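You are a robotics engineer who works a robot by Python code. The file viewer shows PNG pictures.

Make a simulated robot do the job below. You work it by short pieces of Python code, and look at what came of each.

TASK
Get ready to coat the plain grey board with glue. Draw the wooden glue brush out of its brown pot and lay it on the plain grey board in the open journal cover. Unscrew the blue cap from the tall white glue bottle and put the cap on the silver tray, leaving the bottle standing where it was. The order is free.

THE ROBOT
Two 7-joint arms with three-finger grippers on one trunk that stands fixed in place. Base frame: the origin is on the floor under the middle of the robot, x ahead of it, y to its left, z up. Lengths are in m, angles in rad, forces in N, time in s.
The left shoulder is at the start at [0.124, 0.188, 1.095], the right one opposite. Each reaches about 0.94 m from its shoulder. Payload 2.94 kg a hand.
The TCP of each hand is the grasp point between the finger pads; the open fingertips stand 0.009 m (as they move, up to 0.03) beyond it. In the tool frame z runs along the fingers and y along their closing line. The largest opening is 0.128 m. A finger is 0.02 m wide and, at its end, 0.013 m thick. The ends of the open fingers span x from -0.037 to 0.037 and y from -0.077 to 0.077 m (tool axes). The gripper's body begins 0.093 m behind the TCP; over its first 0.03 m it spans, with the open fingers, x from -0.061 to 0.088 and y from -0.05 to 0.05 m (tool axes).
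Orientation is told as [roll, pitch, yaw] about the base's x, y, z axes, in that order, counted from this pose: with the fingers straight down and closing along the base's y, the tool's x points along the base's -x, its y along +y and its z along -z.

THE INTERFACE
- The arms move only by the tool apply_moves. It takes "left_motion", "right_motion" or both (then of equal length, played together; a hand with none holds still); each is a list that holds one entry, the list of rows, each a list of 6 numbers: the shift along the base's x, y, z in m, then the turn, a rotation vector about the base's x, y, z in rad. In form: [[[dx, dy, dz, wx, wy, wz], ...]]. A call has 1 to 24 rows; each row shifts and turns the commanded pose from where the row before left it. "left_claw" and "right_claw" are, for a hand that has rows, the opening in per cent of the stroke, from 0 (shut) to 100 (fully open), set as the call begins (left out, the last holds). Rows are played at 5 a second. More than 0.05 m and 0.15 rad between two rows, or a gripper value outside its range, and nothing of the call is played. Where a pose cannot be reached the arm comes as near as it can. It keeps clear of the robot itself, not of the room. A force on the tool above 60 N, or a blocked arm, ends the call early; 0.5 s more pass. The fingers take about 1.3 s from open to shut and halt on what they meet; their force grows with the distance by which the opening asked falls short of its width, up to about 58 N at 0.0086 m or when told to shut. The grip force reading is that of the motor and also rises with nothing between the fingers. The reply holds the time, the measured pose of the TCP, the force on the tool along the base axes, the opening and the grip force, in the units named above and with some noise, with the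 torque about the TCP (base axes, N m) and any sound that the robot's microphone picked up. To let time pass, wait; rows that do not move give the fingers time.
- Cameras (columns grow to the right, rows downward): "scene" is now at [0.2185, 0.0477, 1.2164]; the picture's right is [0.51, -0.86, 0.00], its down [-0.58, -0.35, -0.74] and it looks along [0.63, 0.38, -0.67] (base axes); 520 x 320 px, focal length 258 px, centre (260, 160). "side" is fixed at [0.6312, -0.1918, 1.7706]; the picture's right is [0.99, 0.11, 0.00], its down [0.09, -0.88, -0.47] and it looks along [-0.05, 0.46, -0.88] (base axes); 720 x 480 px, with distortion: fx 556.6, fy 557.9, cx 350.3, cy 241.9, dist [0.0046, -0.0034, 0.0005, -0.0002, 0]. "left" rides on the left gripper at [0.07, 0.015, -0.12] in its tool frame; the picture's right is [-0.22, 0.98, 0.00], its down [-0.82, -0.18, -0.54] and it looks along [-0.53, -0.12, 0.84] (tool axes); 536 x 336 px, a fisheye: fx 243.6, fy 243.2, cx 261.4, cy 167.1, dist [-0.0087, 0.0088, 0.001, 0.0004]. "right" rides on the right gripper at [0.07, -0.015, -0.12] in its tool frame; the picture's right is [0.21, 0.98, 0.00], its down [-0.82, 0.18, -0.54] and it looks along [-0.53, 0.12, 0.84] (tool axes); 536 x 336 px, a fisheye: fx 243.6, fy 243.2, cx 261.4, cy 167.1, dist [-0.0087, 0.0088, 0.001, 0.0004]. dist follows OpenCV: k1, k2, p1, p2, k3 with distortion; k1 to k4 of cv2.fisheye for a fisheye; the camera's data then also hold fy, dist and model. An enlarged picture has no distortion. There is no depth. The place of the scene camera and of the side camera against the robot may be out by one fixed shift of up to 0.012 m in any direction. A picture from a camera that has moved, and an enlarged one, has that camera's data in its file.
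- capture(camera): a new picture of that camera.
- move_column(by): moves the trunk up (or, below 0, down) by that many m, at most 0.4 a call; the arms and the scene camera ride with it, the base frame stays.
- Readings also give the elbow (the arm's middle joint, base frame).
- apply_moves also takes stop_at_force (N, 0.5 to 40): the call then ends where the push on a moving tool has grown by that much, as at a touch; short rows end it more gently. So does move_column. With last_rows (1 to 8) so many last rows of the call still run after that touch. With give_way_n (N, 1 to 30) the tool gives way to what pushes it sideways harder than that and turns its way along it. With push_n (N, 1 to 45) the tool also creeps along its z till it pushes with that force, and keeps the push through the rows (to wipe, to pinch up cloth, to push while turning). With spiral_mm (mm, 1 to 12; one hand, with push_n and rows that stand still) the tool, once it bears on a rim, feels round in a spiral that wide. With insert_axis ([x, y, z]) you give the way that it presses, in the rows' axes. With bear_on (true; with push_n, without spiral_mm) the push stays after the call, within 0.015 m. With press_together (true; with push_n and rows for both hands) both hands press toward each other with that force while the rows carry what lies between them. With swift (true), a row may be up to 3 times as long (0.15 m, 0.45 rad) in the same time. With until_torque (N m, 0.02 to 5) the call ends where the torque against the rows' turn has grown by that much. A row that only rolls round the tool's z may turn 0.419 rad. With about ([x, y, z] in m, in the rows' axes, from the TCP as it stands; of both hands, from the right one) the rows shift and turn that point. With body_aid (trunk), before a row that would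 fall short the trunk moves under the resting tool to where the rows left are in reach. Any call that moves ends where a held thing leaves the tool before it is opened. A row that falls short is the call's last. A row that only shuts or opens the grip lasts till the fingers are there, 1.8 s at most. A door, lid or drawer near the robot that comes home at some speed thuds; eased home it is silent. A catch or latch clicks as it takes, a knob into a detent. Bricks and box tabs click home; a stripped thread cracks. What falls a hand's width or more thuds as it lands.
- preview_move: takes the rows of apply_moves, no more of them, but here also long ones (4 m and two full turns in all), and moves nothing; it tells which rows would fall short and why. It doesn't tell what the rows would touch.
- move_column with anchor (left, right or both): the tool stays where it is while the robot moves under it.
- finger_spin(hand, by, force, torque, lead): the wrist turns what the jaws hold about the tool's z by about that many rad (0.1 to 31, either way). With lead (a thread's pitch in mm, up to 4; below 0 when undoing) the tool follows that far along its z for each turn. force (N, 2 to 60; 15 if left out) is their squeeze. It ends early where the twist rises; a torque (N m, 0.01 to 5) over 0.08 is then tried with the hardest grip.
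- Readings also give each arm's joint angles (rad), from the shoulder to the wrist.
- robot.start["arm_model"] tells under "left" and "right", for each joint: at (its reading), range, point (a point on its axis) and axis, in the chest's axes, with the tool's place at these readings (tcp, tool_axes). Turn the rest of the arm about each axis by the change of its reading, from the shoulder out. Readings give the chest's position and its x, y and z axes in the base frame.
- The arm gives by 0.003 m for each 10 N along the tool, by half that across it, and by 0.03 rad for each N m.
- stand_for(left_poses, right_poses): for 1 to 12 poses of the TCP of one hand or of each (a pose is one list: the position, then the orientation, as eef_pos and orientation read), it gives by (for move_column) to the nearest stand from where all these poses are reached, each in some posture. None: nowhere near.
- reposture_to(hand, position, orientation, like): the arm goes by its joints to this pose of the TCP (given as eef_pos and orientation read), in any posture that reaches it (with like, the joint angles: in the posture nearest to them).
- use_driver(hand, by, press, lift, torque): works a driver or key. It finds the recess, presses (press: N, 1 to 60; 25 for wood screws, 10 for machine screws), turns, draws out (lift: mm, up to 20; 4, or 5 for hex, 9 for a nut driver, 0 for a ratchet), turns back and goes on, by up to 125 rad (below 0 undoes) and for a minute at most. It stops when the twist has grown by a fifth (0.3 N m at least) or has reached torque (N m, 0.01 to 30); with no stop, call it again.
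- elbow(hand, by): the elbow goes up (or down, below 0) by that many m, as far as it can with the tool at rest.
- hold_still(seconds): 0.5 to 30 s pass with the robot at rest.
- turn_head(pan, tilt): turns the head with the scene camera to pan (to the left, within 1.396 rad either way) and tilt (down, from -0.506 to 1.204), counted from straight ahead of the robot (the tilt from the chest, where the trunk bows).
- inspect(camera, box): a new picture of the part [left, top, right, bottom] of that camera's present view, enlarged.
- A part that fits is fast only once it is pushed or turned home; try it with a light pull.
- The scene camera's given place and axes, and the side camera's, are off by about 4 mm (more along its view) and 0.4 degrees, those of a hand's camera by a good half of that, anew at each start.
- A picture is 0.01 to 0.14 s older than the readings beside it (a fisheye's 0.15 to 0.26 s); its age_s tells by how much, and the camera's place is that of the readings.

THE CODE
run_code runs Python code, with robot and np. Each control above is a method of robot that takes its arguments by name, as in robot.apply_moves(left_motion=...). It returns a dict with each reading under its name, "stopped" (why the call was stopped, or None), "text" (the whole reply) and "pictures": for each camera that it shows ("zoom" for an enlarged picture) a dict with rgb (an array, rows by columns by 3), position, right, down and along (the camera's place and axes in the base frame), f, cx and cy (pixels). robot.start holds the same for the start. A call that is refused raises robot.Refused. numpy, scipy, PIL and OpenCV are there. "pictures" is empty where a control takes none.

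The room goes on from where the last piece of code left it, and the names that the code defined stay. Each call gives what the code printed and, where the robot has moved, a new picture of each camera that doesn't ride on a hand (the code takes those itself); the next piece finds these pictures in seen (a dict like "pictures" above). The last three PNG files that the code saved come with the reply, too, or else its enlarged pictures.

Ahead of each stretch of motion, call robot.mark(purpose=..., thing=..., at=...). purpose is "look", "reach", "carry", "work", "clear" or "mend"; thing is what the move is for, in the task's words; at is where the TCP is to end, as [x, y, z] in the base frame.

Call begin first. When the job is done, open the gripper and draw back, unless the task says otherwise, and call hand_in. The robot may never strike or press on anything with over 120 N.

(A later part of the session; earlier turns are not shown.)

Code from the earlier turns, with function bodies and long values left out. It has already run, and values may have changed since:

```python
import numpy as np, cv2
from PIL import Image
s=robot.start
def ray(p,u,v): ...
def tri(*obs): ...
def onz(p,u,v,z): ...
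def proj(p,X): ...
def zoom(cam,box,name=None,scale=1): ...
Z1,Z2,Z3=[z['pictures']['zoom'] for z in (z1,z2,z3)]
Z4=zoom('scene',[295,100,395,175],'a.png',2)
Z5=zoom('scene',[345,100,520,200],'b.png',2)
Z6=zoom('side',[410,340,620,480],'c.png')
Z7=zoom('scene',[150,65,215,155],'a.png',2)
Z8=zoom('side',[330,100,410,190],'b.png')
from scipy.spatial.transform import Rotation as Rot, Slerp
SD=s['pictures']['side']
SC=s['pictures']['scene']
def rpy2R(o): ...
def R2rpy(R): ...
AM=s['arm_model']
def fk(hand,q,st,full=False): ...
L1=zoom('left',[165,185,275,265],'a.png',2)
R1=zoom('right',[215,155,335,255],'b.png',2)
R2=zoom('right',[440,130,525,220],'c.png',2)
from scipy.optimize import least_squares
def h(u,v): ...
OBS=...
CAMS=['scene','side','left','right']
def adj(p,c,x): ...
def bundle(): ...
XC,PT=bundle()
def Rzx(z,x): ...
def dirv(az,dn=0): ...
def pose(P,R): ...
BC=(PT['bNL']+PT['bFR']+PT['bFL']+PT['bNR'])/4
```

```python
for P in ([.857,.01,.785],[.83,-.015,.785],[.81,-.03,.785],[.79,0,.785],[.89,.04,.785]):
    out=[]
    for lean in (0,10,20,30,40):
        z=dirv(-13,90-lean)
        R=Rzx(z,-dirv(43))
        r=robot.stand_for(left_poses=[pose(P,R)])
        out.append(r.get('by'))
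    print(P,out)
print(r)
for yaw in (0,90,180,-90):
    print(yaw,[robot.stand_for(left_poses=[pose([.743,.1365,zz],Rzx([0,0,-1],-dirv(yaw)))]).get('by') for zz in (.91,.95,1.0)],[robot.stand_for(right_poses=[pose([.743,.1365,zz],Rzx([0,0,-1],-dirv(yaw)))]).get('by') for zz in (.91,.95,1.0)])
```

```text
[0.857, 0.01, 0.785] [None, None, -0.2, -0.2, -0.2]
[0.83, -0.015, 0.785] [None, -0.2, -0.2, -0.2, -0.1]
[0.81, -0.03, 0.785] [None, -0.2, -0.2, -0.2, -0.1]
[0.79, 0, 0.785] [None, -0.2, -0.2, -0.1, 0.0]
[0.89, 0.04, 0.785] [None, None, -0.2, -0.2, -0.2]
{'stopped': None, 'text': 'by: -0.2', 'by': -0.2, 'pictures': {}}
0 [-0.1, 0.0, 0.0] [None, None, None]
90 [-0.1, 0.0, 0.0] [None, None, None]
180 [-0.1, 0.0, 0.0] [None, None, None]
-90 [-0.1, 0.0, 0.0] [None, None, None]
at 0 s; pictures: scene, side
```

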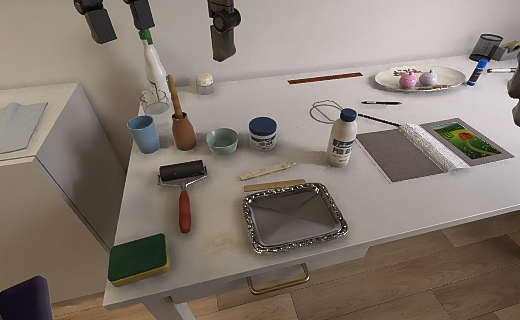

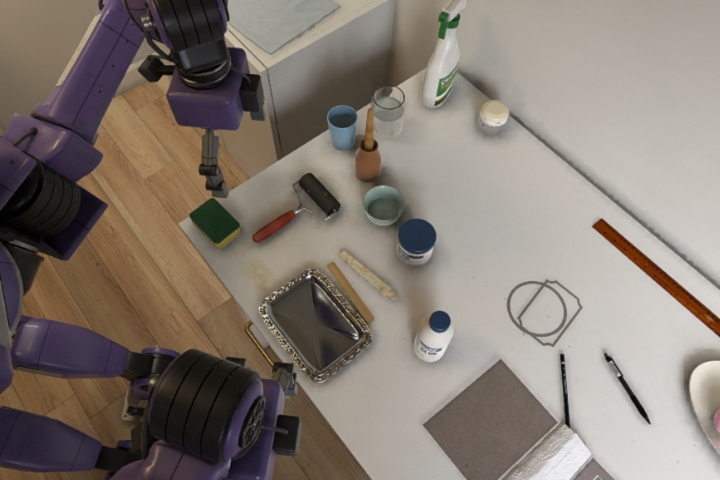

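```python
import time
t0=time.time()
Rd=Rzx([0,0,-1],[1,0,0])
for z in (.6,.7,.8):
    row=[]
    for x in np.arange(.70,.87,.01):
        row.append((round(x,2),robot.stand_for(left_poses=[pose([x,.188,z],Rd)])['by']))
    print(z,[(float(a),b) for a,b in row],time.time()-t0)
print('cabinet corner',tri((SD,267,69),(SC,36,156)),tri((SD,395,0),(SC,79,82)))
r=robot.preview_move(left_motion=[[[.4,-.27,-.34,0,0,0]]])
print(r)
```

```text
0.6 [(0.7, -0.2), (0.71, -0.2), (0.72, -0.2), (0.73, -0.2), (0.74, -0.2), (0.75, -0.2), (0.76, -0.2), (0.77, -0.2), (0.78, -0.2), (0.79, -0.2), (0.8, -0.2), (0.81, -0.2), (0.82, -0.2), (0.83, -0.2), (0.84, -0.2), (0.85, None), (0.86, None), (0.87, None)] 2.2503833770751953
0.7 [(0.7, -0.1), (0.71, -0.1), (0.72, -0.2), (0.73, -0.2), (0.74, -0.2), (0.75, -0.2), (0.76, -0.2), (0.77, -0.2), (0.78, -0.2), (0.79, -0.2), (0.8, -0.2), (0.81, -0.2), (0.82, -0.2), (0.83, -0.2), (0.84, -0.2), (0.85, None), (0.86, None), (0.87, None)] 4.554724931716919
0.8 [(0.7, -0.1), (0.71, -0.1), (0.72, -0.2), (0.73, -0.2), (0.74, -0.2), (0.75, -0.2), (0.76, -0.2), (0.77, -0.2), (0.78, -0.2), (0.79, -0.2), (0.8, -0.2), (0.81, -0.2), (0.82, -0.2), (0.83, None), (0.84, None), (0.85, None), (0.86, None), (0.87, None)] 6.780073165893555
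cabinet corner (array([0.3386, 0.7362, 0.8136]), [0.0019, 0.0019]) (array([0.6154, 0.9998, 0.8185]), [0.0017, 0.0017])
{'stopped': None, 'text': 'left hand would fall short: row 1 (row 1: the arm is stretched; short by 0.007 m and 0.0 rad; the last pose is in reach with the trunk moved by -0.05 m; with body_aid the robot looks for a place from which the rows are in reach)', 'left hand would fall short': 'row 1 (row 1: the arm is stretched; short by 0.007 m and 0.0 rad; the last pose is in reach with the trunk moved by -0.05 m; with body_aid the robot looks for a place from which the rows are in reach)', 'pictures': {}}
at 0 s; pictures: scene, side
```

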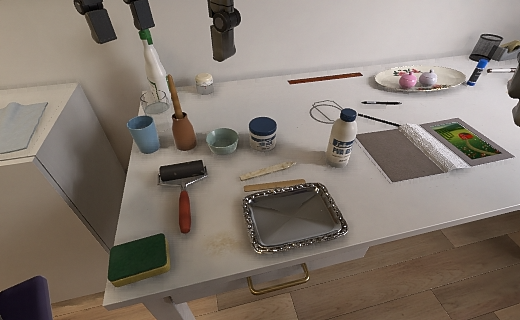

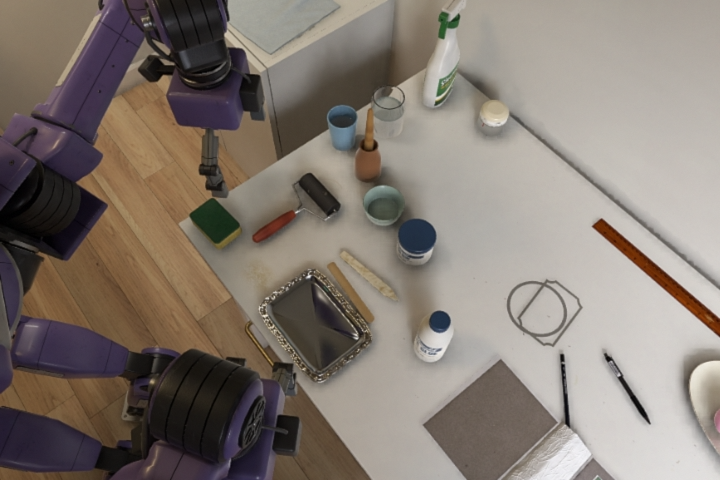

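```python
ST=s
def cur(hand,st=None):
    st=st or ST
    return np.array(st[hand+'_eef_pos']),rpy2R(st[hand+'_orientation'])
def rows_of(path):
    return [[float(v) for v in list(P1-P0)+list(Rot.from_matrix(Rb@Ra.T).as_rotvec())] for (P0,Ra),(P1,Rb) in zip(path[:-1],path[1:])]
def line(a,b,n):
    sl=Slerp([0,1],Rot.from_matrix([a[1],b[1]]))
    return [(a[0]+(b[0]-a[0])*t,sl(t).as_matrix()) for t in np.linspace(0,1,n+1)]
def ik(hand,P,R,q0,st,w=0.003):
    rg=np.array(AM[hand]['range']);mid=rg.mean(1);hw=(rg[:,1]-rg[:,0])/2
    q0=np.clip(q0,rg[:,0]+1e-3,rg[:,1]-1e-3)
    def f(q):
        p,r=fk(hand,q,st)
        return np.r_[(p-P)*3,Rot.from_matrix(r@R.T).as_rotvec(),0.01*(q-q0),w*((q-mid)/hw)**4]
    so=least_squares(f,q0,bounds=(rg[:,0],rg[:,1]))
    return so.x,np.linalg.norm(so.fun[:3])/3,np.linalg.norm(so.fun[3:6])
def sim(hand,wps,st=None,n=6):
    st=st or ST;q=np.array(st[hand+'_joint angles']);a=cur(hand,st)
    for b in wps:
        e=0
        for P,R in line(a,b,n)[1:]:
            q,e1,e2=ik(hand,P,R,q,st);e=max(e,e1+e2/3)
        pts=fk(hand,q,st,True)[2]
        print(np.round(b[0],3),'q',np.round(q,2),'err %.3f'%e,'elb',np.round(pts[3],2),'wr',np.round(pts[5],2));a=b
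def prev(hand,wps):
    print(robot.preview_move(**{hand+'_motion':[rows_of([cur(hand)]+wps)]})['text'])
G=np.array([.5912,.5187,.905])
for sg in (-1,1):
  for az in (40,60):
    print('x sign',sg,'az',az)
    Rp=Rzx(dirv(az,22),[0,0,sg])
    Rl=Rzx(dirv(15,68),-sg*dirv(15))
    Pl=BC-0.05*dirv(15)+[0,0,.035]
    up=(G+[0,0,.13],Rp);ov=(Pl+[0,0,.15],Rl)
    mid=line(up,ov,2)[1];mid=(mid[0]+[0,0,.05],mid[1])
    print('mid z',mid[1][:,2],'bristles',mid[1]@Rp.T@[0,0,-1],'angle',np.degrees(Rot.from_matrix(Rl@Rp.T).magnitude()))
    w=[(G-0.06*Rp[:,2]+[0,0,.02],Rp),(G,Rp),up,mid,ov,(Pl,Rl)]
    sim('left',w);prev('left',w)
```

```text
x sign -1 az 40
mid z [ 0.3084  0.6011 -0.7373] bristles [ 0.702  -0.4317 -0.5664] angle 162.39303301338566
[0.549 0.483 0.947] q [ 1.75  2.05 -1.5   2.44 -2.86  1.36 -1.15] err 0.000 elb [0.15 0.54 1.19] wr [0.38 0.34 1.04]
[0.591 0.519 0.905] q [ 0.29  2.07 -0.21  2.18 -2.86  1.2  -0.94] err 0.001 elb [0.2  0.52 1.21] wr [0.42 0.38 0.99]
[0.591 0.519 1.035] q [ 0.75  2.41 -0.51  2.22 -2.55  0.98 -1.01] err 0.000 elb [0.16 0.46 1.32] wr [0.42 0.38 1.12]
[0.7   0.258 1.035] q [-0.72  2.57  1.57  1.59 -1.95  1.81 -0.15] err 0.042 elb [0.37 0.39 1.2 ] wr [0.6  0.14 1.21]
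[ 0.809 -0.003  0.935] q [-0.84  2.57  1.57  1.66 -1.73  1.07  1.29] err 0.238 elb [0.38 0.39 1.18] wr [0.59 0.14 1.15]
[ 0.809 -0.003  0.785] q [-1.08  2.57  1.57  1.7  -1.93  0.91  1.38] err 0.265 elb [0.38 0.41 1.12] wr [0.59 0.16 1.03]
left hand would fall short: row 4, 5, 6 (row 4: joint 2 at its end (1 is at the shoulder); short by 0.041 m and 0.209 rad; another posture of the arm reaches the last pose; with body_aid the robot looks for a place from which the rows are in reach)
x sign -1 az 60
mid z [ 0.1376  0.5981 -0.7895] bristles [ 0.7189 -0.3397 -0.6065] angle 148.60028519008097
[0.563 0.471 0.947] q [ 1.71  1.75 -1.31  2.29 -2.64  1.85 -1.09] err 0.000 elb [0.25 0.53 1.14] wr [0.45 0.28 1.04]
[0.591 0.519 0.905] q [ 1.65  1.75 -1.38  2.13 -2.72  1.66 -1.07] err 0.000 elb [0.25 0.53 1.13] wr [0.48 0.33 0.99]
[0.591 0.519 1.035] q [ 1.84  1.86 -1.23  2.16 -2.54  1.72 -1.34] err 0.000 elb [0.22 0.53 1.17] wr [0.48 0.33 1.12]
[0.7   0.258 1.035] q [ 2.39  1.09 -1.53  1.46 -1.83  1.97 -0.05] err 0.000 elb [0.43 0.35 1.2 ] wr [0.67 0.12 1.22]
[ 0.809 -0.003  0.935] q [ 2.26  0.65 -1.4   1.03 -1.79  1.45  1.16] err 0.000 elb [0.48 0.21 1.14] wr [ 0.72 -0.03  1.16]
[ 0.809 -0.003  0.785] q [ 2.07  0.59 -1.48  1.01 -1.89  1.24  1.23] err 0.000 elb [0.49 0.21 1.07] wr [ 0.72 -0.03  1.01]
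left hand would fall short: row 4, 5, 6 (row 4: the arm would meet the robot's body; short by 0.14 m and 0.646 rad; another posture of the arm reaches the last pose; with body_aid the robot looks for a place from which the rows are in reach)
x sign 1 az 40
mid z [ 0.3084  0.6011 -0.7373] bristles [ 0.702  -0.4317 -0.5664] angle 162.39303301338566
[0.549 0.483 0.947] q [ 2.51  1.   -2.57  2.51 -2.35  2.01 -3.  ] err 0.296 elb [0.44 0.34 1.21] wr [0.35 0.15 0.94]
[0.591 0.519 0.905] q [ 2.21  1.14 -2.57  2.21 -2.76  1.98 -3.  ] err 0.325 elb [0.42 0.4  1.13] wr [0.39 0.23 0.84]
[0.591 0.519 1.035] q [ 2.67  1.02 -2.57  2.51 -2.26  2.01 -3.  ] err 0.388 elb [0.42 0.33 1.26] wr [0.37 0.14 0.98]
[0.7   0.258 1.035] q [ 2.96  0.98 -2.43  1.73 -1.57  1.39 -3.  ] err 0.315 elb [0.37 0.3  1.34] wr [0.61 0.11 1.19]
[ 0.809 -0.003  0.935] q [ 2.52  0.62 -1.98  1.03 -1.31  1.16 -1.99] err 0.000 elb [0.47 0.19 1.22] wr [ 0.72 -0.03  1.16]
[ 0.809 -0.003  0.785] q [ 2.3   0.55 -1.97  1.01 -1.49  1.   -1.88] err 0.000 elb [0.49 0.18 1.13] wr [ 0.72 -0.03  1.01]
left hand would fall short: row 1, 2, 3, 4, 5 (row 1: the arm would meet the robot's body; short by 0.31 m and 2.548 rad; another posture of the arm reaches the last pose; with body_aid the robot looks for a place from which the rows are in reach)
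x sign 1 az 60
mid z [ 0.1376  0.5981 -0.7895] bristles [ 0.7189 -0.3397 -0.6065] angle 148.60028519008097
[0.563 0.471 0.947] q [ 2.51  1.07 -2.57  2.41 -2.25  2.01 -3.  ] err 0.237 elb [0.42 0.36 1.21] wr [0.39 0.17 0.94]
[0.591 0.519 0.905] q [ 2.33  1.13 -2.57  2.2  -2.46  1.93 -3.  ] err 0.269 elb [0.42 0.39 1.16] wr [0.42 0.22 0.87]
[0.591 0.519 1.035] q [ 2.65  1.11 -2.57  2.39 -2.18  2.01 -3.  ] err 0.339 elb [0.41 0.36 1.25] wr [0.41 0.16 0.98]
[0.7   0.258 1.035] q [ 2.73  1.05 -2.08  1.57 -1.57  1.69 -3.  ] err 0.281 elb [0.4  0.33 1.28] wr [0.64 0.1  1.21]
[ 0.809 -0.003  0.935] q [ 2.44  0.64 -1.8   1.03 -1.47  1.25 -1.97] err 0.000 elb [0.47 0.2  1.19] wr [ 0.72 -0.03  1.16]
[ 0.809 -0.003  0.785] q [ 2.23  0.58 -1.83  1.01 -1.61  1.07 -1.88] err 0.000 elb [0.49 0.19 1.11] wr [ 0.72 -0.03  1.01]
left hand would fall short: row 1, 2, 3, 4, 5 (row 1: the arm would meet the robot's body; short by 0.309 m and 2.286 rad; another posture of the arm reaches the last pose; with body_aid the robot looks for a place from which the rows are in reach)
at 0 s; pictures: scene, side
```

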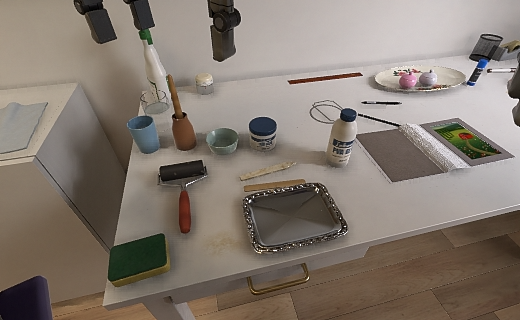

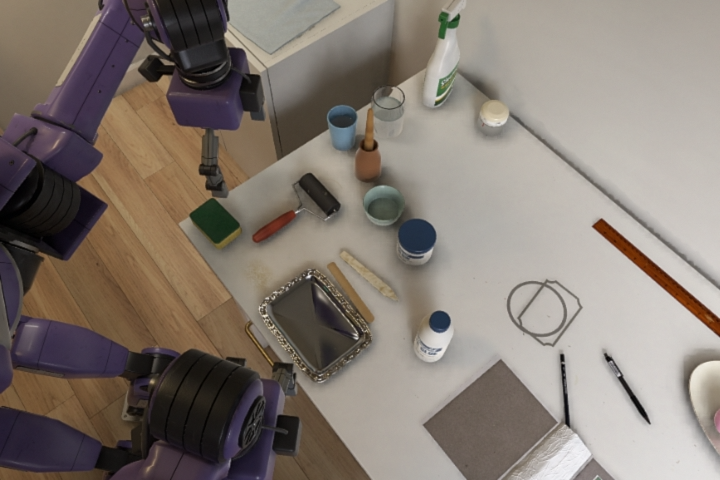

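```python
def resample(path,vmax=0.035,wmax=0.13,ramp=2):
    d=[max(np.linalg.norm(b[0]-a[0])/vmax,Rot.from_matrix(b[1]@a[1].T).magnitude()/wmax,1e-9) for a,b in zip(path[:-1],path[1:])]
    S=np.r_[0,np.cumsum(d)];n=1
    while True:
        w=np.array([min(1,(i+1)/(ramp+1),(n-i)/(ramp+1)) for i in range(n)])
        if w.sum()>=S[-1]: break
        n+=1
    t=np.clip(np.r_[0,np.cumsum(w)]/w.sum()*S[-1],0,S[-1])
    Ps=np.array([p[0] for p in path]);sl=Slerp(S,Rot.from_matrix([p[1] for p in path]))
    return [(np.array([np.interp(x,S,Ps[:,k]) for k in range(3)]),sl(x).as_matrix()) for x in t]
def bez(cps,t):
    c=[np.array(p,float) for p in cps]
    while len(c)>1: c=[a+(b-a)*t for a,b in zip(c[:-1],c[1:])]
    return c[0]
def Raz(az,dn,roll):  # roll 0: camera side below/behind
    return Rzx(dirv(az,dn),dirv(az,dn+90))@Rot.from_rotvec([0,0,np.radians(roll)]).as_matrix()
def simpath(hand,path,st=None,every=3):
    st=st or ST;q=np.array(st[hand+'_joint angles'])
    for i,(P,R) in enumerate(path):
        q,e1,e2=ik(hand,P,R,q,st)
        if i%every==0 or i==len(path)-1:
            pts=fk(hand,q,st,True)[2]
            print(i,np.round(P,3),'q',np.round(q,2),'err %.3f'%(e1+e2/3),'elb',np.round(pts[3],2),'wr',np.round(pts[5],2))
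for az in (50,58):
    Rp=Raz(az,20,0);T=G-0.016*Rp[:,2]
    Pl=BC-0.055*dirv(12)+[0,0,.035]
    up=T+[0,0,.125]
    carry=[(bez([up,up+[.03,-.05,.03],Pl+[0,.02,.28],Pl+[0,0,.08]],t),Raz(az+(12-az)*min(1,t*1.3),20+50*t,-180*t)) for t in np.linspace(0,1,11)]
    print([np.round(R@Rp.T@[0,0,-1],2) for P,R in carry[::2]])
    w=[(T-0.05*Rp[:,2],Rp),(T,Rp)]+carry+[(Pl,carry[-1][1])]
    sim('left',w,n=4);prev('left',w)
```

```text
[array([-0.,  0., -1.]), array([ 0.29, -0.48, -0.83]), array([ 0.52, -0.73, -0.44]), array([ 0.73, -0.68, -0.08]), array([ 0.93, -0.37,  0.08]), array([0.98, 0.21, 0.  ])]
[0.551 0.471 0.928] q [ 1.38  1.85 -1.11  2.39 -2.81  1.68 -1.08] err 0.001 elb [0.21 0.54 1.15] wr [0.41 0.3  1.01]
[0.582 0.507 0.91 ] q [ 1.35  1.84 -1.13  2.24 -2.85  1.54 -1.09] err 0.000 elb [0.22 0.54 1.14] wr [0.44 0.34 0.99]
[0.582 0.507 1.035] q [ 1.5   2.   -0.95  2.28 -2.58  1.53 -1.32] err 0.000 elb [0.18 0.53 1.19] wr [0.44 0.34 1.12]
[0.595 0.481 1.043] q [ 1.55  1.98 -0.91  2.26 -2.45  1.47 -1.12] err 0.000 elb [0.18 0.53 1.19] wr [0.44 0.33 1.14]
[0.616 0.437 1.049] q [ 1.61  1.88 -0.84  2.23 -2.34  1.52 -0.92] err 0.000 elb [0.21 0.53 1.17] wr [0.46 0.3  1.17]
[0.643 0.379 1.05 ] q [ 1.69  1.7  -0.8   2.17 -2.27  1.62 -0.71] err 0.000 elb [0.27 0.52 1.15] wr [0.48 0.27 1.19]
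[0.673 0.312 1.046] q [ 1.79  1.5  -0.81  2.07 -2.24  1.71 -0.47] err 0.000 elb [0.33 0.49 1.12] wr [0.52 0.22 1.2 ]
[0.704 0.241 1.037] q [ 1.89  1.3  -0.87  1.95 -2.21  1.75 -0.2 ] err 0.000 elb [0.38 0.45 1.11] wr [0.55 0.17 1.2 ]
[0.734 0.171 1.02 ] q [ 1.97  1.13 -0.93  1.79 -2.19  1.73  0.06] err 0.000 elb [0.42 0.4  1.11] wr [0.59 0.12 1.2 ]
[0.761 0.107 0.996] q [ 2.01  0.97 -0.98  1.61 -2.15  1.68  0.3 ] err 0.000 elb [0.45 0.34 1.1 ] wr [0.63 0.07 1.19]
[0.783 0.054 0.963] q [ 2.04  0.82 -1.02  1.42 -2.12  1.63  0.54] err 0.000 elb [0.47 0.29 1.09] wr [0.67 0.03 1.17]
[0.798 0.016 0.92 ] q [ 2.04  0.69 -1.05  1.22 -2.1   1.58  0.81] err 0.000 elb [0.48 0.25 1.08] wr [ 0.7  -0.01  1.14]
[ 0.804 -0.002  0.865] q [ 2.01  0.6  -1.07  1.06 -2.08  1.53  1.07] err 0.000 elb [0.49 0.22 1.05] wr [ 0.72 -0.02  1.09]
[ 0.804 -0.002  0.785] q [ 1.92  0.57 -1.14  1.02 -2.1   1.4   1.09] err 0.000 elb [0.48 0.22 1.02] wr [ 0.72 -0.02  1.01]
every row is in reach
[array([ 0.,  0., -1.]), array([ 0.34, -0.44, -0.83]), array([ 0.56, -0.7 , -0.44]), array([ 0.75, -0.66, -0.08]), array([ 0.93, -0.37,  0.08]), array([0.98, 0.21, 0.  ])]
[0.558 0.466 0.928] q [ 1.66  1.74 -1.35  2.32 -2.73  1.85 -1.04] err 0.000 elb [0.25 0.53 1.13] wr [0.44 0.28 1.01]
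[0.583 0.506 0.91 ] q [ 1.64  1.75 -1.39  2.19 -2.77  1.7  -1.05] err 0.000 elb [0.25 0.53 1.13] wr [0.46 0.32 0.99]
[0.583 0.506 1.035] q [ 1.83  1.88 -1.24  2.23 -2.58  1.73 -1.31] err 0.000 elb [0.21 0.53 1.17] wr [0.46 0.32 1.12]
[0.597 0.48  1.043] q [ 1.86  1.88 -1.18  2.23 -2.47  1.66 -1.09] err 0.000 elb [0.21 0.53 1.18] wr [0.46 0.31 1.14]
[0.618 0.436 1.049] q [ 1.9   1.81 -1.13  2.2  -2.36  1.65 -0.86] err 0.000 elb [0.24 0.53 1.17] wr [0.47 0.29 1.17]
[0.644 0.378 1.05 ] q [ 1.95  1.68 -1.09  2.15 -2.27  1.68 -0.61] err 0.000 elb [0.28 0.51 1.16] wr [0.49 0.25 1.19]
[0.674 0.311 1.046] q [ 2.01  1.51 -1.08  2.06 -2.2   1.7  -0.35] err 0.000 elb [0.33 0.48 1.15] wr [0.52 0.21 1.2 ]
[0.705 0.241 1.037] q [ 2.06  1.34 -1.1   1.94 -2.15  1.7  -0.1 ] err 0.000 elb [0.38 0.44 1.15] wr [0.56 0.16 1.2 ]
[0.735 0.171 1.02 ] q [ 2.09  1.17 -1.12  1.78 -2.11  1.66  0.15] err 0.000 elb [0.42 0.4  1.14] wr [0.59 0.11 1.2 ]
[0.762 0.107 0.996] q [ 2.11  1.01 -1.14  1.61 -2.07  1.61  0.36] err 0.000 elb [0.45 0.35 1.13] wr [0.63 0.07 1.19]
[0.784 0.054 0.963] q [ 2.11  0.86 -1.15  1.42 -2.04  1.55  0.58] err 0.000 elb [0.47 0.3  1.11] wr [0.67 0.03 1.17]
[0.798 0.016 0.92 ] q [ 2.1   0.72 -1.17  1.22 -2.02  1.52  0.84] err 0.000 elb [0.48 0.25 1.09] wr [ 0.7  -0.01  1.14]
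[ 0.804 -0.002  0.865] q [ 2.05  0.62 -1.18  1.06 -1.99  1.48  1.1 ] err 0.000 elb [0.49 0.22 1.07] wr [ 0.72 -0.02  1.09]
[ 0.804 -0.002  0.785] q [ 1.97  0.58 -1.24  1.02 -2.03  1.35  1.12] err 0.000 elb [0.48 0.22 1.03] wr [ 0.72 -0.02  1.01]
every row is in reach
at 0 s; pictures: scene, side
```

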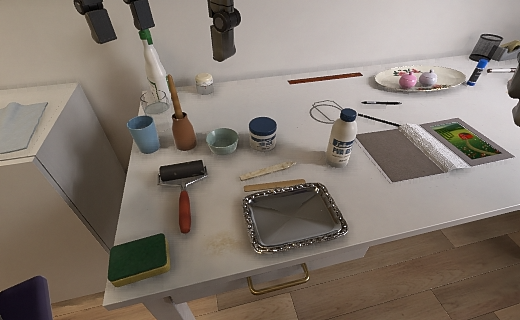

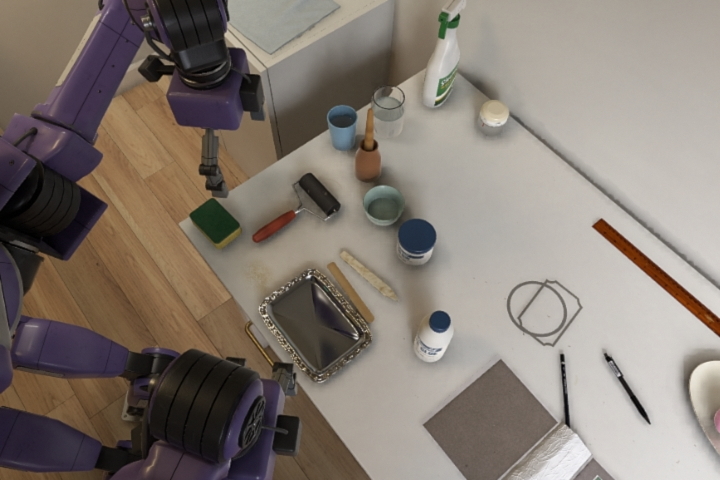

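```python
def show(r,hands=('left','right')):
    print('t',r['time_s'],'stopped:',r['stopped'])
    for hd in hands:
        print(hd,*[f"{k}={r.get(hd+'_'+k)}" for k in ('eef_pos','orientation','contact_force','wrist_torque','gripper_width','grip_force','joint angles','elbow')])
    ex={k:v for k,v in r.items() if k not in s}
    print('chest',r.get('chest position'),ex)
def play(hand,path,claw=None,**kw):
    global ST
    rows=rows_of(path)
    for i in range(0,len(rows),24):
        a={hand+'_motion':[rows[i:i+24]]}
        if claw is not None and i==0:a[hand+'_claw']=claw
        ST=robot.apply_moves(**a,**kw)
        if ST['stopped']:break
    show(ST,(hand,));return ST
AZ=54
Rp=Raz(AZ,20,0);T=G-0.016*Rp[:,2]
pre=T-0.05*Rp[:,2]
a=cur('left');sl=Slerp([0,1],Rot.from_matrix([a[1],Rp]))
path=[(bez([a[0],a[0]+[.06,.08,-.07],pre-0.04*Rp[:,2]+[0,0,.02],pre],t),sl(t).as_matrix()) for t in np.linspace(0,1,30)]
path=resample(path);print(len(path))
pv=robot.preview_move(left_motion=[rows_of(path)])['text'];print(pv)
if pv=='every row is in reach':
    robot.mark(purpose='reach',thing='wooden glue brush',at=[float(v) for v in T])
    play('left',path,claw=40)
    print(pre,R2rpy(Rp),list(ST['pictures']))
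    PL2=robot.capture(camera='left')['pictures']['left']
    Image.fromarray(PL2['rgb']).resize((1072,672),Image.LANCZOS).save('a.png')
    S2=zoom('side',[280,80,420,200],'b.png',1.5)
```

```text
15
every row is in reach
t 3.3 stopped: None
left eef_pos=[0.5562, 0.4688, 0.9281] orientation=[0.003, -1.222, 0.94] contact_force=[0.2, -1.3, -0.1] wrist_torque=[0.0, -0.03, 0.0] gripper_width=0.0514 grip_force=0.0 joint angles=[1.588, 1.794, -1.302, 2.36, -2.779, 1.77, -1.059] elbow=[0.234, 0.533, 1.1435]
chest [0.0742, -0.0001, 1.087] {"left joints allow a turn about the tool's z of": [1.92, -4.014]}
[0.5547 0.4685 0.9276] [ 0.     -1.2217  0.9425] []
at 3 s; pictures: scene, side, a.png, b.png
```

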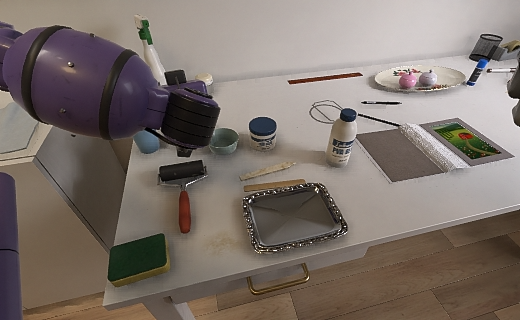

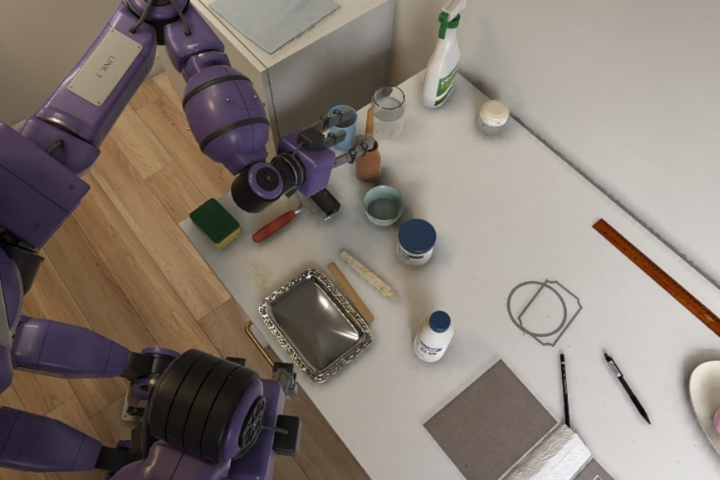

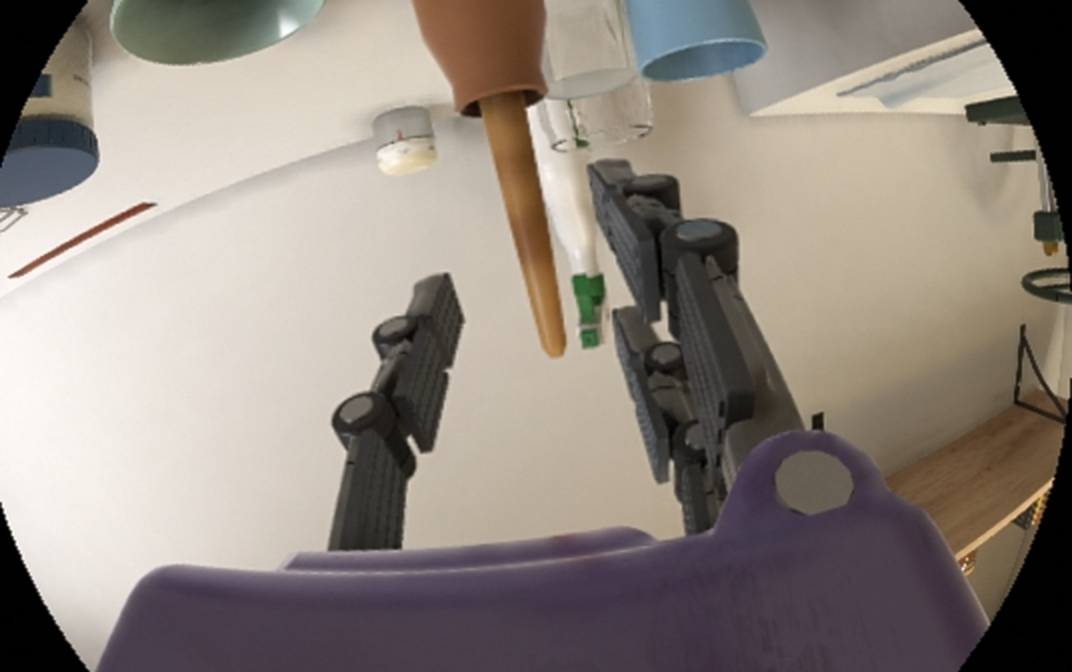

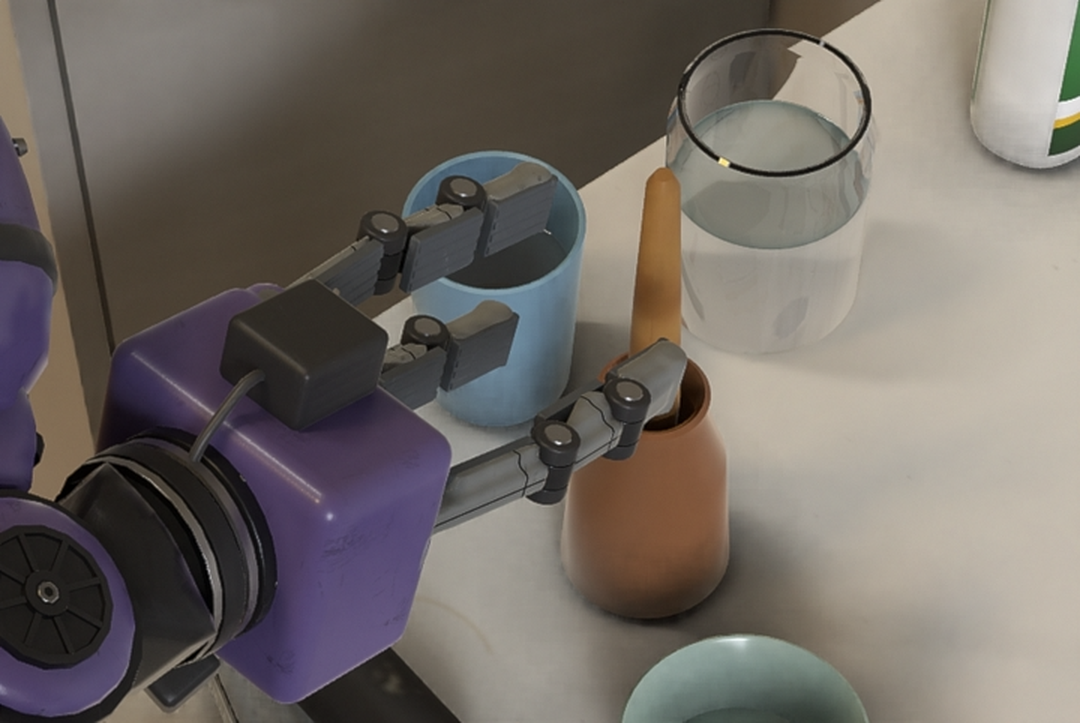

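```python
L2=zoom('left',[175,35,365,245],'a.png',2)
S3=zoom('side',[310,100,390,175],'b.png',1.5)
```

```text
at 3 s; pictures: a.png, b.png
```

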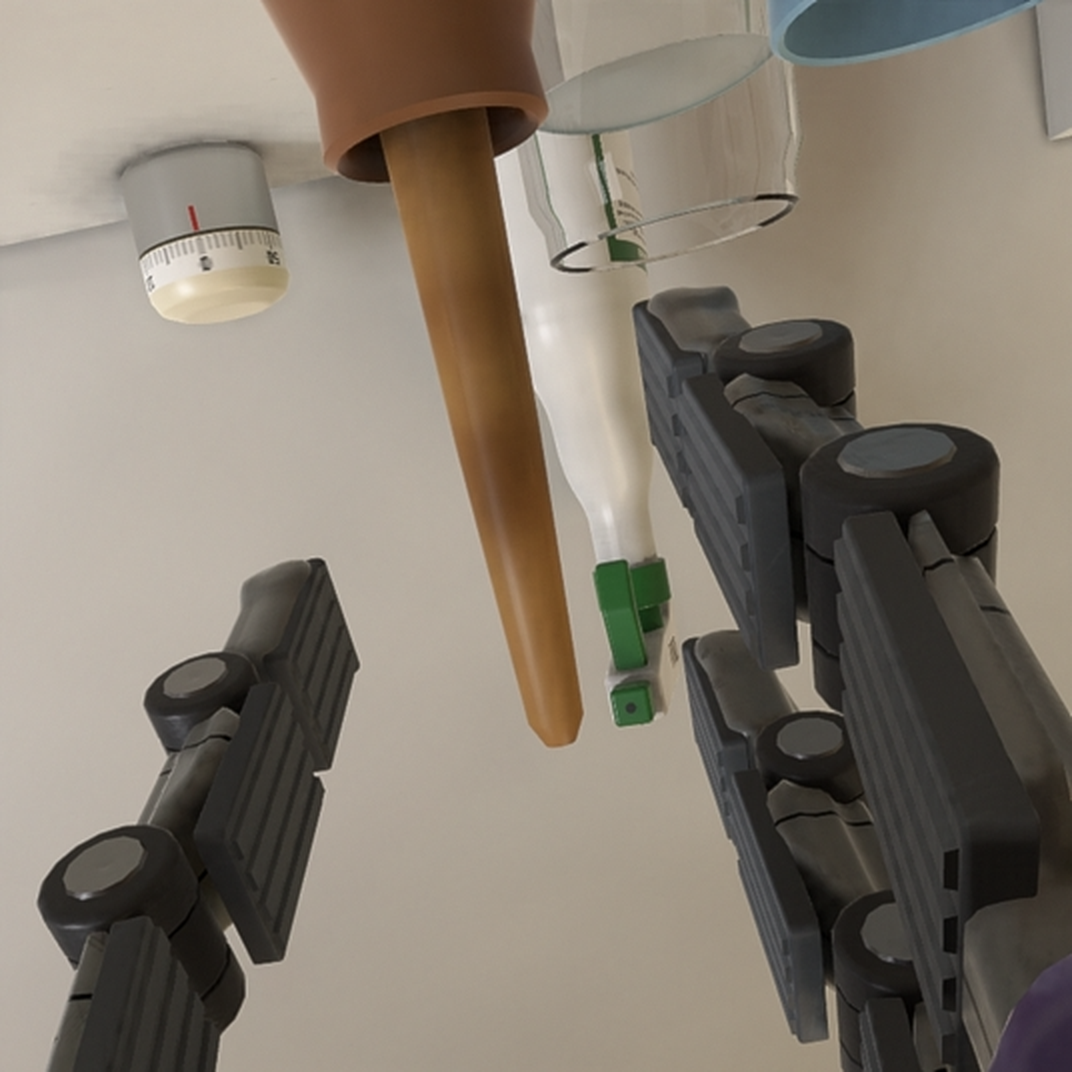

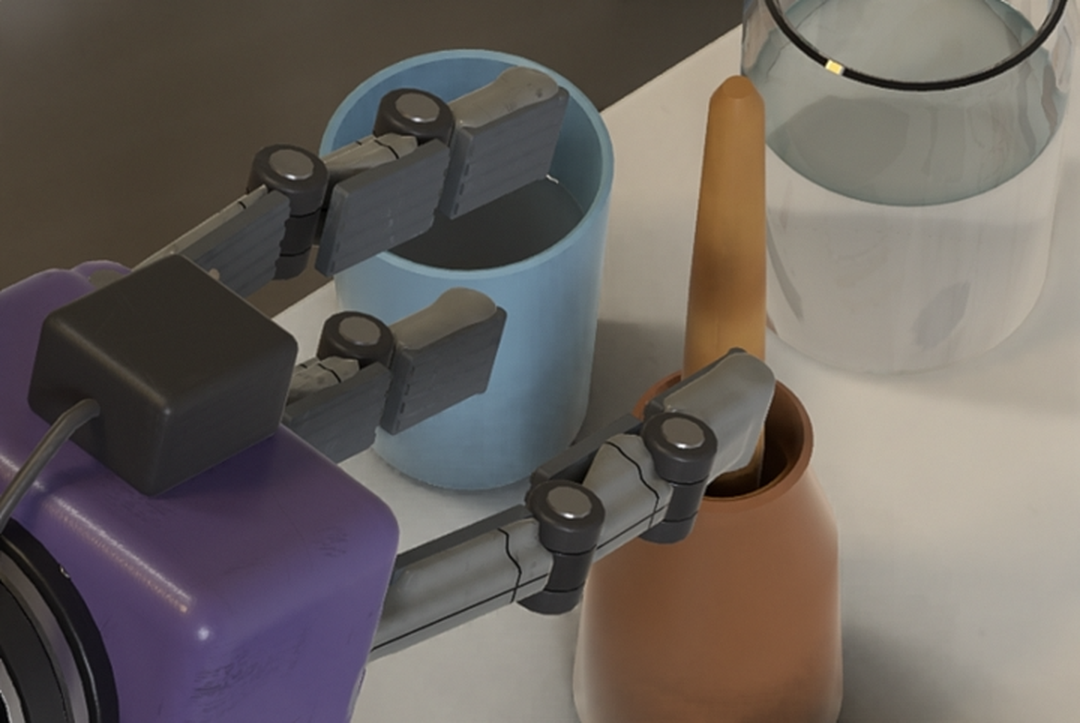

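```python
def h15(u,v): return (u/1.5-.17,v/1.5-.17)
OBS['brush'].append(('left',L2,*h(561,744)))
OBS['pot'].append(('left',L2,*h(437,141)))
XC,PT=bundle()
Pc,Rc=cur('left')
def tool(X): return Rc.T@(X-Pc)
L2a=adj(L2,'left',XC);S3a=adj(S3,'side',XC)
def onplane_tool(p,u,v,ax,val):
    o,d=ray(p,u,v);o=tool(o);d=Rc.T@d;return o+d*(val-o[ax])/d[ax]
for n,(a,b) in {'upper finger tip +x corner':((684,645),(548,175)),'lower finger tip +x':((635,309),(487,391)),'thumb tip -x':((358,667),(733,349)),'upper finger pad base +x':((722,752),(452,218)),'lower pad base +x':((671,368),(393,433))}.items():
    X,e=tri((L2a,*h(*a)),(S3a,*h15(*b)));print(n,tool(X),e)
print('upper tip -x',onplane_tool(S3a,*h15(569,93),1,.0257),'lower tip -x',onplane_tool(S3a,*h15(506,312),1,.0257))
print('thumb tip +x',onplane_tool(L2a,*h(325,561),1,-.0257),onplane_tool(L2a,*h(325,561),0,.01))
print('brush top',tool(PT['brush']),'pot',tool(PT['pot']))
```

```text
cost 9.32988727372271 shift [-0.004   0.0007 -0.0044]
[[-0.001   0.0016  0.0012 -0.001  -0.0064 -0.0005]
 [ 0.0004 -0.     -0.0021  0.0011  0.0007 -0.0014]
 [-0.0015 -0.0012 -0.0008  0.0028 -0.0034  0.002 ]
 [ 0.0008  0.0014  0.     -0.003   0.0003 -0.0002]]
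bNL [ 0.7367 -0.005   0.7522] [0.0016 0.0014 0.0024]
bFR [0.9745 0.0247 0.7512] [0.0026 0.0015 0.0027]
bFL [0.8764 0.1283 0.7515] [0.0023 0.0018 0.0029]
bNR [ 0.8372 -0.1092  0.7505] [0.0025 0.0016 0.0029]
spot1 [ 0.8141 -0.0641  0.7518] [0.002  0.0015 0.0026]
spot2 [ 0.8623 -0.0373  0.7517] [0.0022 0.0015 0.0026]
spot3 [0.8493 0.0571 0.7522] [0.0022 0.0016 0.003 ]
folder [0.6796 0.2215 0.7545] [0.0014 0.0015 0.0023]
cap [0.7418 0.1366 0.8988] [0.0015 0.0014 0.0018]
brush [0.5903 0.519  0.9572] [0.001  0.0017 0.0011]
pot [0.5901 0.5185 0.8477] [0.0012 0.0022 0.0014]
cup [0.5265 0.5955 0.8374] [0.0012 0.0027 0.0018]
upper finger tip +x corner [-0.0191  0.0262  0.0272] [0.0001, 0.0001]
lower finger tip +x [0.0344 0.0259 0.0266] [0.0002, 0.0002]
thumb tip -x [-0.0112 -0.0259  0.0264] [0.0001, 0.0001]
upper finger pad base +x [-0.0196  0.0269 -0.0018] [0.0, 0.0]
lower pad base +x [ 0.0341  0.027  -0.0015] [0.0003, 0.0003]
upper tip -x [-0.0394  0.0257  0.0258] lower tip -x [0.0137 0.0257 0.0253]
thumb tip +x [ 0.0075 -0.0257  0.0277] [ 0.01   -0.0241  0.0217]
brush top [-0.0481  0.002   0.047 ] pot [0.055  0.0017 0.0839]
at 3 s; pictures: none, as the robot has not moved
```

```python
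TILT=13
G=np.array([.5902,.5187,.902])
Rp=Raz(AZ,TILT,0);T=G-0.020*Rp[:,2]
Pl=BC-0.052*dirv(12)+[0,0,.035];up=T+[0,0,.125]
carry=[(bez([up,up+[.03,-.05,.03],Pl+[0,.02,.28],Pl+[0,0,.08]],t),Raz(AZ+(12-AZ)*min(1,t*1.3),TILT+(90-2*TILT)*t,-180*t)) for t in np.linspace(0,1,11)]
w=[(T,Rp)]+carry+[(Pl,carry[-1][1])]
pv=robot.preview_move(left_motion=[rows_of([cur('left')]+w)])['text'];print(pv)
if pv=='every row is in reach':
    path=resample(line(cur('left'),(T,Rp),10),vmax=.015,ramp=1)
    play('left',path);print(T)
    L3=zoom('left',[175,5,365,215],'a.png',1.5)
    S4=zoom('side',[320,100,400,175],'b.png',1.5)
else:
    sim('left',w,n=3)
```

```text
left hand would fall short: row 1, 2 (row 1: joint 5 at its end (1 is at the shoulder); short by 0.026 m and 0.07 rad; another posture of the arm reaches the last pose; with body_aid the robot looks for a place from which the rows are in reach)
[0.579 0.503 0.906] q [ 2.56  1.62 -2.57  2.2  -2.86  1.67 -0.75] err 0.006 elb [0.29 0.5  1.2 ] wr [0.45 0.31 0.96]
[0.579 0.503 1.031] q [ 2.73  1.9  -2.29  2.29 -2.81  1.7  -1.24] err 0.003 elb [0.2  0.53 1.18] wr [0.44 0.32 1.08]
[0.592 0.477 1.04 ] q [ 2.64  1.91 -2.08  2.3  -2.66  1.61 -1.03] err 0.000 elb [0.2  0.53 1.18] wr [0.44 0.31 1.12]
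[0.614 0.433 1.045] q [ 2.59  1.84 -1.93  2.27 -2.48  1.57 -0.78] err 0.000 elb [0.22 0.53 1.19] wr [0.46 0.29 1.15]
[0.641 0.376 1.047] q [ 2.54  1.72 -1.8   2.2  -2.31  1.54 -0.51] err 0.000 elb [0.26 0.51 1.21] wr [0.48 0.25 1.17]
[0.672 0.31  1.044] q [ 2.49  1.57 -1.7   2.1  -2.16  1.51 -0.24] err 0.000 elb [0.31 0.48 1.21] wr [0.51 0.21 1.19]
[0.704 0.24  1.035] q [ 2.44  1.4  -1.61  1.95 -2.03  1.48  0.  ] err 0.000 elb [0.36 0.44 1.22] wr [0.55 0.16 1.2 ]
[0.735 0.17  1.019] q [ 2.39  1.22 -1.54  1.77 -1.93  1.45  0.22] err 0.000 elb [0.4  0.39 1.21] wr [0.6  0.12 1.2 ]
[0.763 0.107 0.995] q [ 2.35  1.05 -1.49  1.57 -1.85  1.42  0.4 ] err 0.000 elb [0.44 0.34 1.19] wr [0.64 0.07 1.2 ]
[0.786 0.054 0.962] q [ 2.3   0.88 -1.46  1.34 -1.77  1.4   0.57] err 0.000 elb [0.47 0.29 1.17] wr [0.68 0.03 1.18]
[0.801 0.016 0.919] q [ 2.25  0.71 -1.44  1.09 -1.71  1.41  0.79] err 0.000 elb [0.48 0.24 1.14] wr [ 0.72 -0.    1.14]
[ 0.807 -0.001  0.865] q [ 2.19  0.58 -1.43  0.86 -1.65  1.4   0.99] err 0.000 elb [0.49 0.2  1.11] wr [ 0.75 -0.01  1.1 ]
[ 0.807 -0.001  0.785] q [ 2.09  0.54 -1.46  0.83 -1.69  1.29  0.99] err 0.000 elb [0.49 0.19 1.07] wr [ 0.75 -0.01  1.02]
at 3 s; pictures: scene, side
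```

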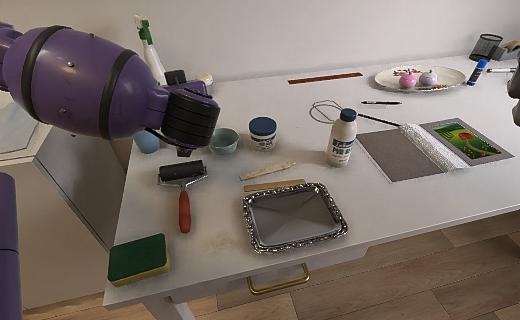

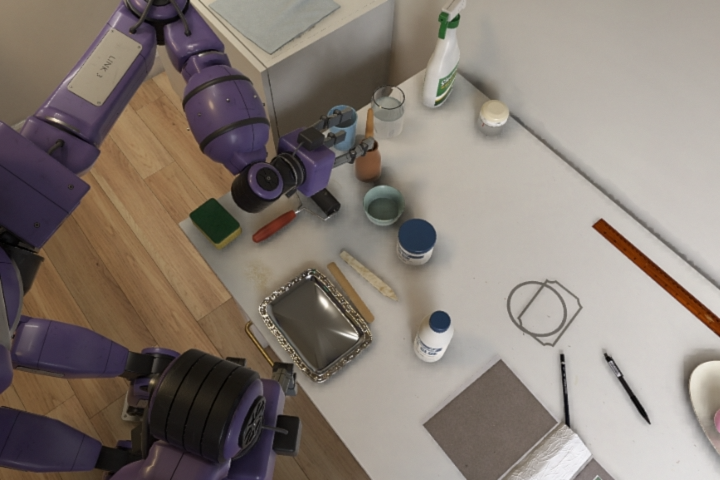

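```python
for az in (54,60,66,72):
    for tl in (13,15,17,19):
        R_=Raz(az,tl,0);T_=G-0.020*R_[:,2]
        p_=line(cur('left'),(T_,R_),5)+line((T_,R_),(T_+[0,0,.125],R_),6)[1:]
        print(az,tl,robot.preview_move(left_motion=[rows_of(p_)])['text'][:150])
```

```text
54 13 left hand would fall short: row 3, 4, 5 (row 3: joint 5 at its end (1 is at the shoulder); short by 0.009 m and 0.017 rad; another posture of the arm 
54 15 left hand would fall short: row 4, 5 (row 4: joint 5 at its end (1 is at the shoulder); short by 0.008 m and 0.017 rad; another posture of the arm rea
54 17 left hand would fall short: row 5 (row 5: joint 5 at its end (1 is at the shoulder); short by 0.01 m and 0.017 rad; another posture of the arm reaches
54 19 every row is in reach
60 13 every row is in reach
60 15 every row is in reach
60 17 every row is in reach
60 19 every row is in reach
66 13 every row is in reach
66 15 every row is in reach
66 17 every row is in reach
66 19 every row is in reach
72 13 left hand would fall short: row 9, 10, 11 (row 9: the arm would meet the robot's body; short by 0.005 m and 0.0 rad; another posture of the arm reache
72 15 left hand would fall short: row 11 (row 11: the arm would meet the robot's body; short by 0.019 m and 0.0 rad; another posture of the arm reaches the 
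72 17 every row is in reach
72 19 every row is in reach
at 3 s; pictures: scene, side
```

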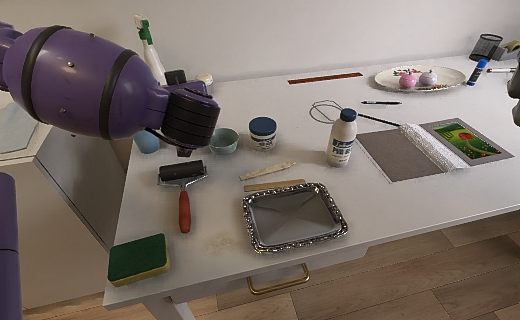

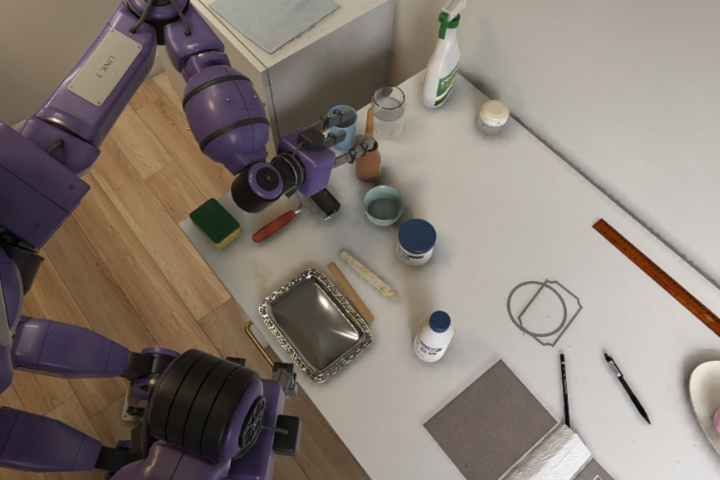

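```python
TILT=14;AZ=62
Rp=Raz(AZ,TILT,0);T=G-0.020*Rp[:,2]
Pl=BC-0.052*dirv(12)+[0,0,.035];up=T+[0,0,.125]
carry=[(bez([up,up+[.03,-.05,.03],Pl+[0,.02,.28],Pl+[0,0,.08]],t),Raz(AZ+(12-AZ)*min(1,t*1.3),TILT+(90-2*TILT)*t,-180*t)) for t in np.linspace(0,1,11)]
w=[(T,Rp)]+carry+[(Pl,carry[-1][1])]
pv=robot.preview_move(left_motion=[rows_of([cur('left')]+w)])['text'];print(pv)
if pv=='every row is in reach':
    robot.mark(purpose='reach',thing='wooden glue brush',at=[float(v) for v in T])
    path=resample(line(cur('left'),(T,Rp),10),vmax=.015,wmax=.06,ramp=1)
    play('left',path);print(T)
    L3=zoom('left',[175,5,365,215],'a.png',2)
    S4=zoom('side',[320,100,400,175],'b.png',1.5)
```

```text
every row is in reach
t 4.8 stopped: None
left eef_pos=[0.5797, 0.5021, 0.9057] orientation=[-0.004, -1.327, 1.083] contact_force=[-0.4, -0.2, -0.4] wrist_torque=[-0.01, 0.01, 0.02] gripper_width=0.0514 grip_force=0.0 joint angles=[1.618, 1.672, -1.414, 2.169, -2.866, 1.852, -0.998] elbow=[0.2711, 0.525, 1.1141]
chest [0.0742, -0.0001, 1.0868] {"left joints allow a turn about the tool's z of": [2.094, -4.014]}
[0.5811 0.5016 0.9068]
at 5 s; pictures: scene, side, a.png, b.png
```

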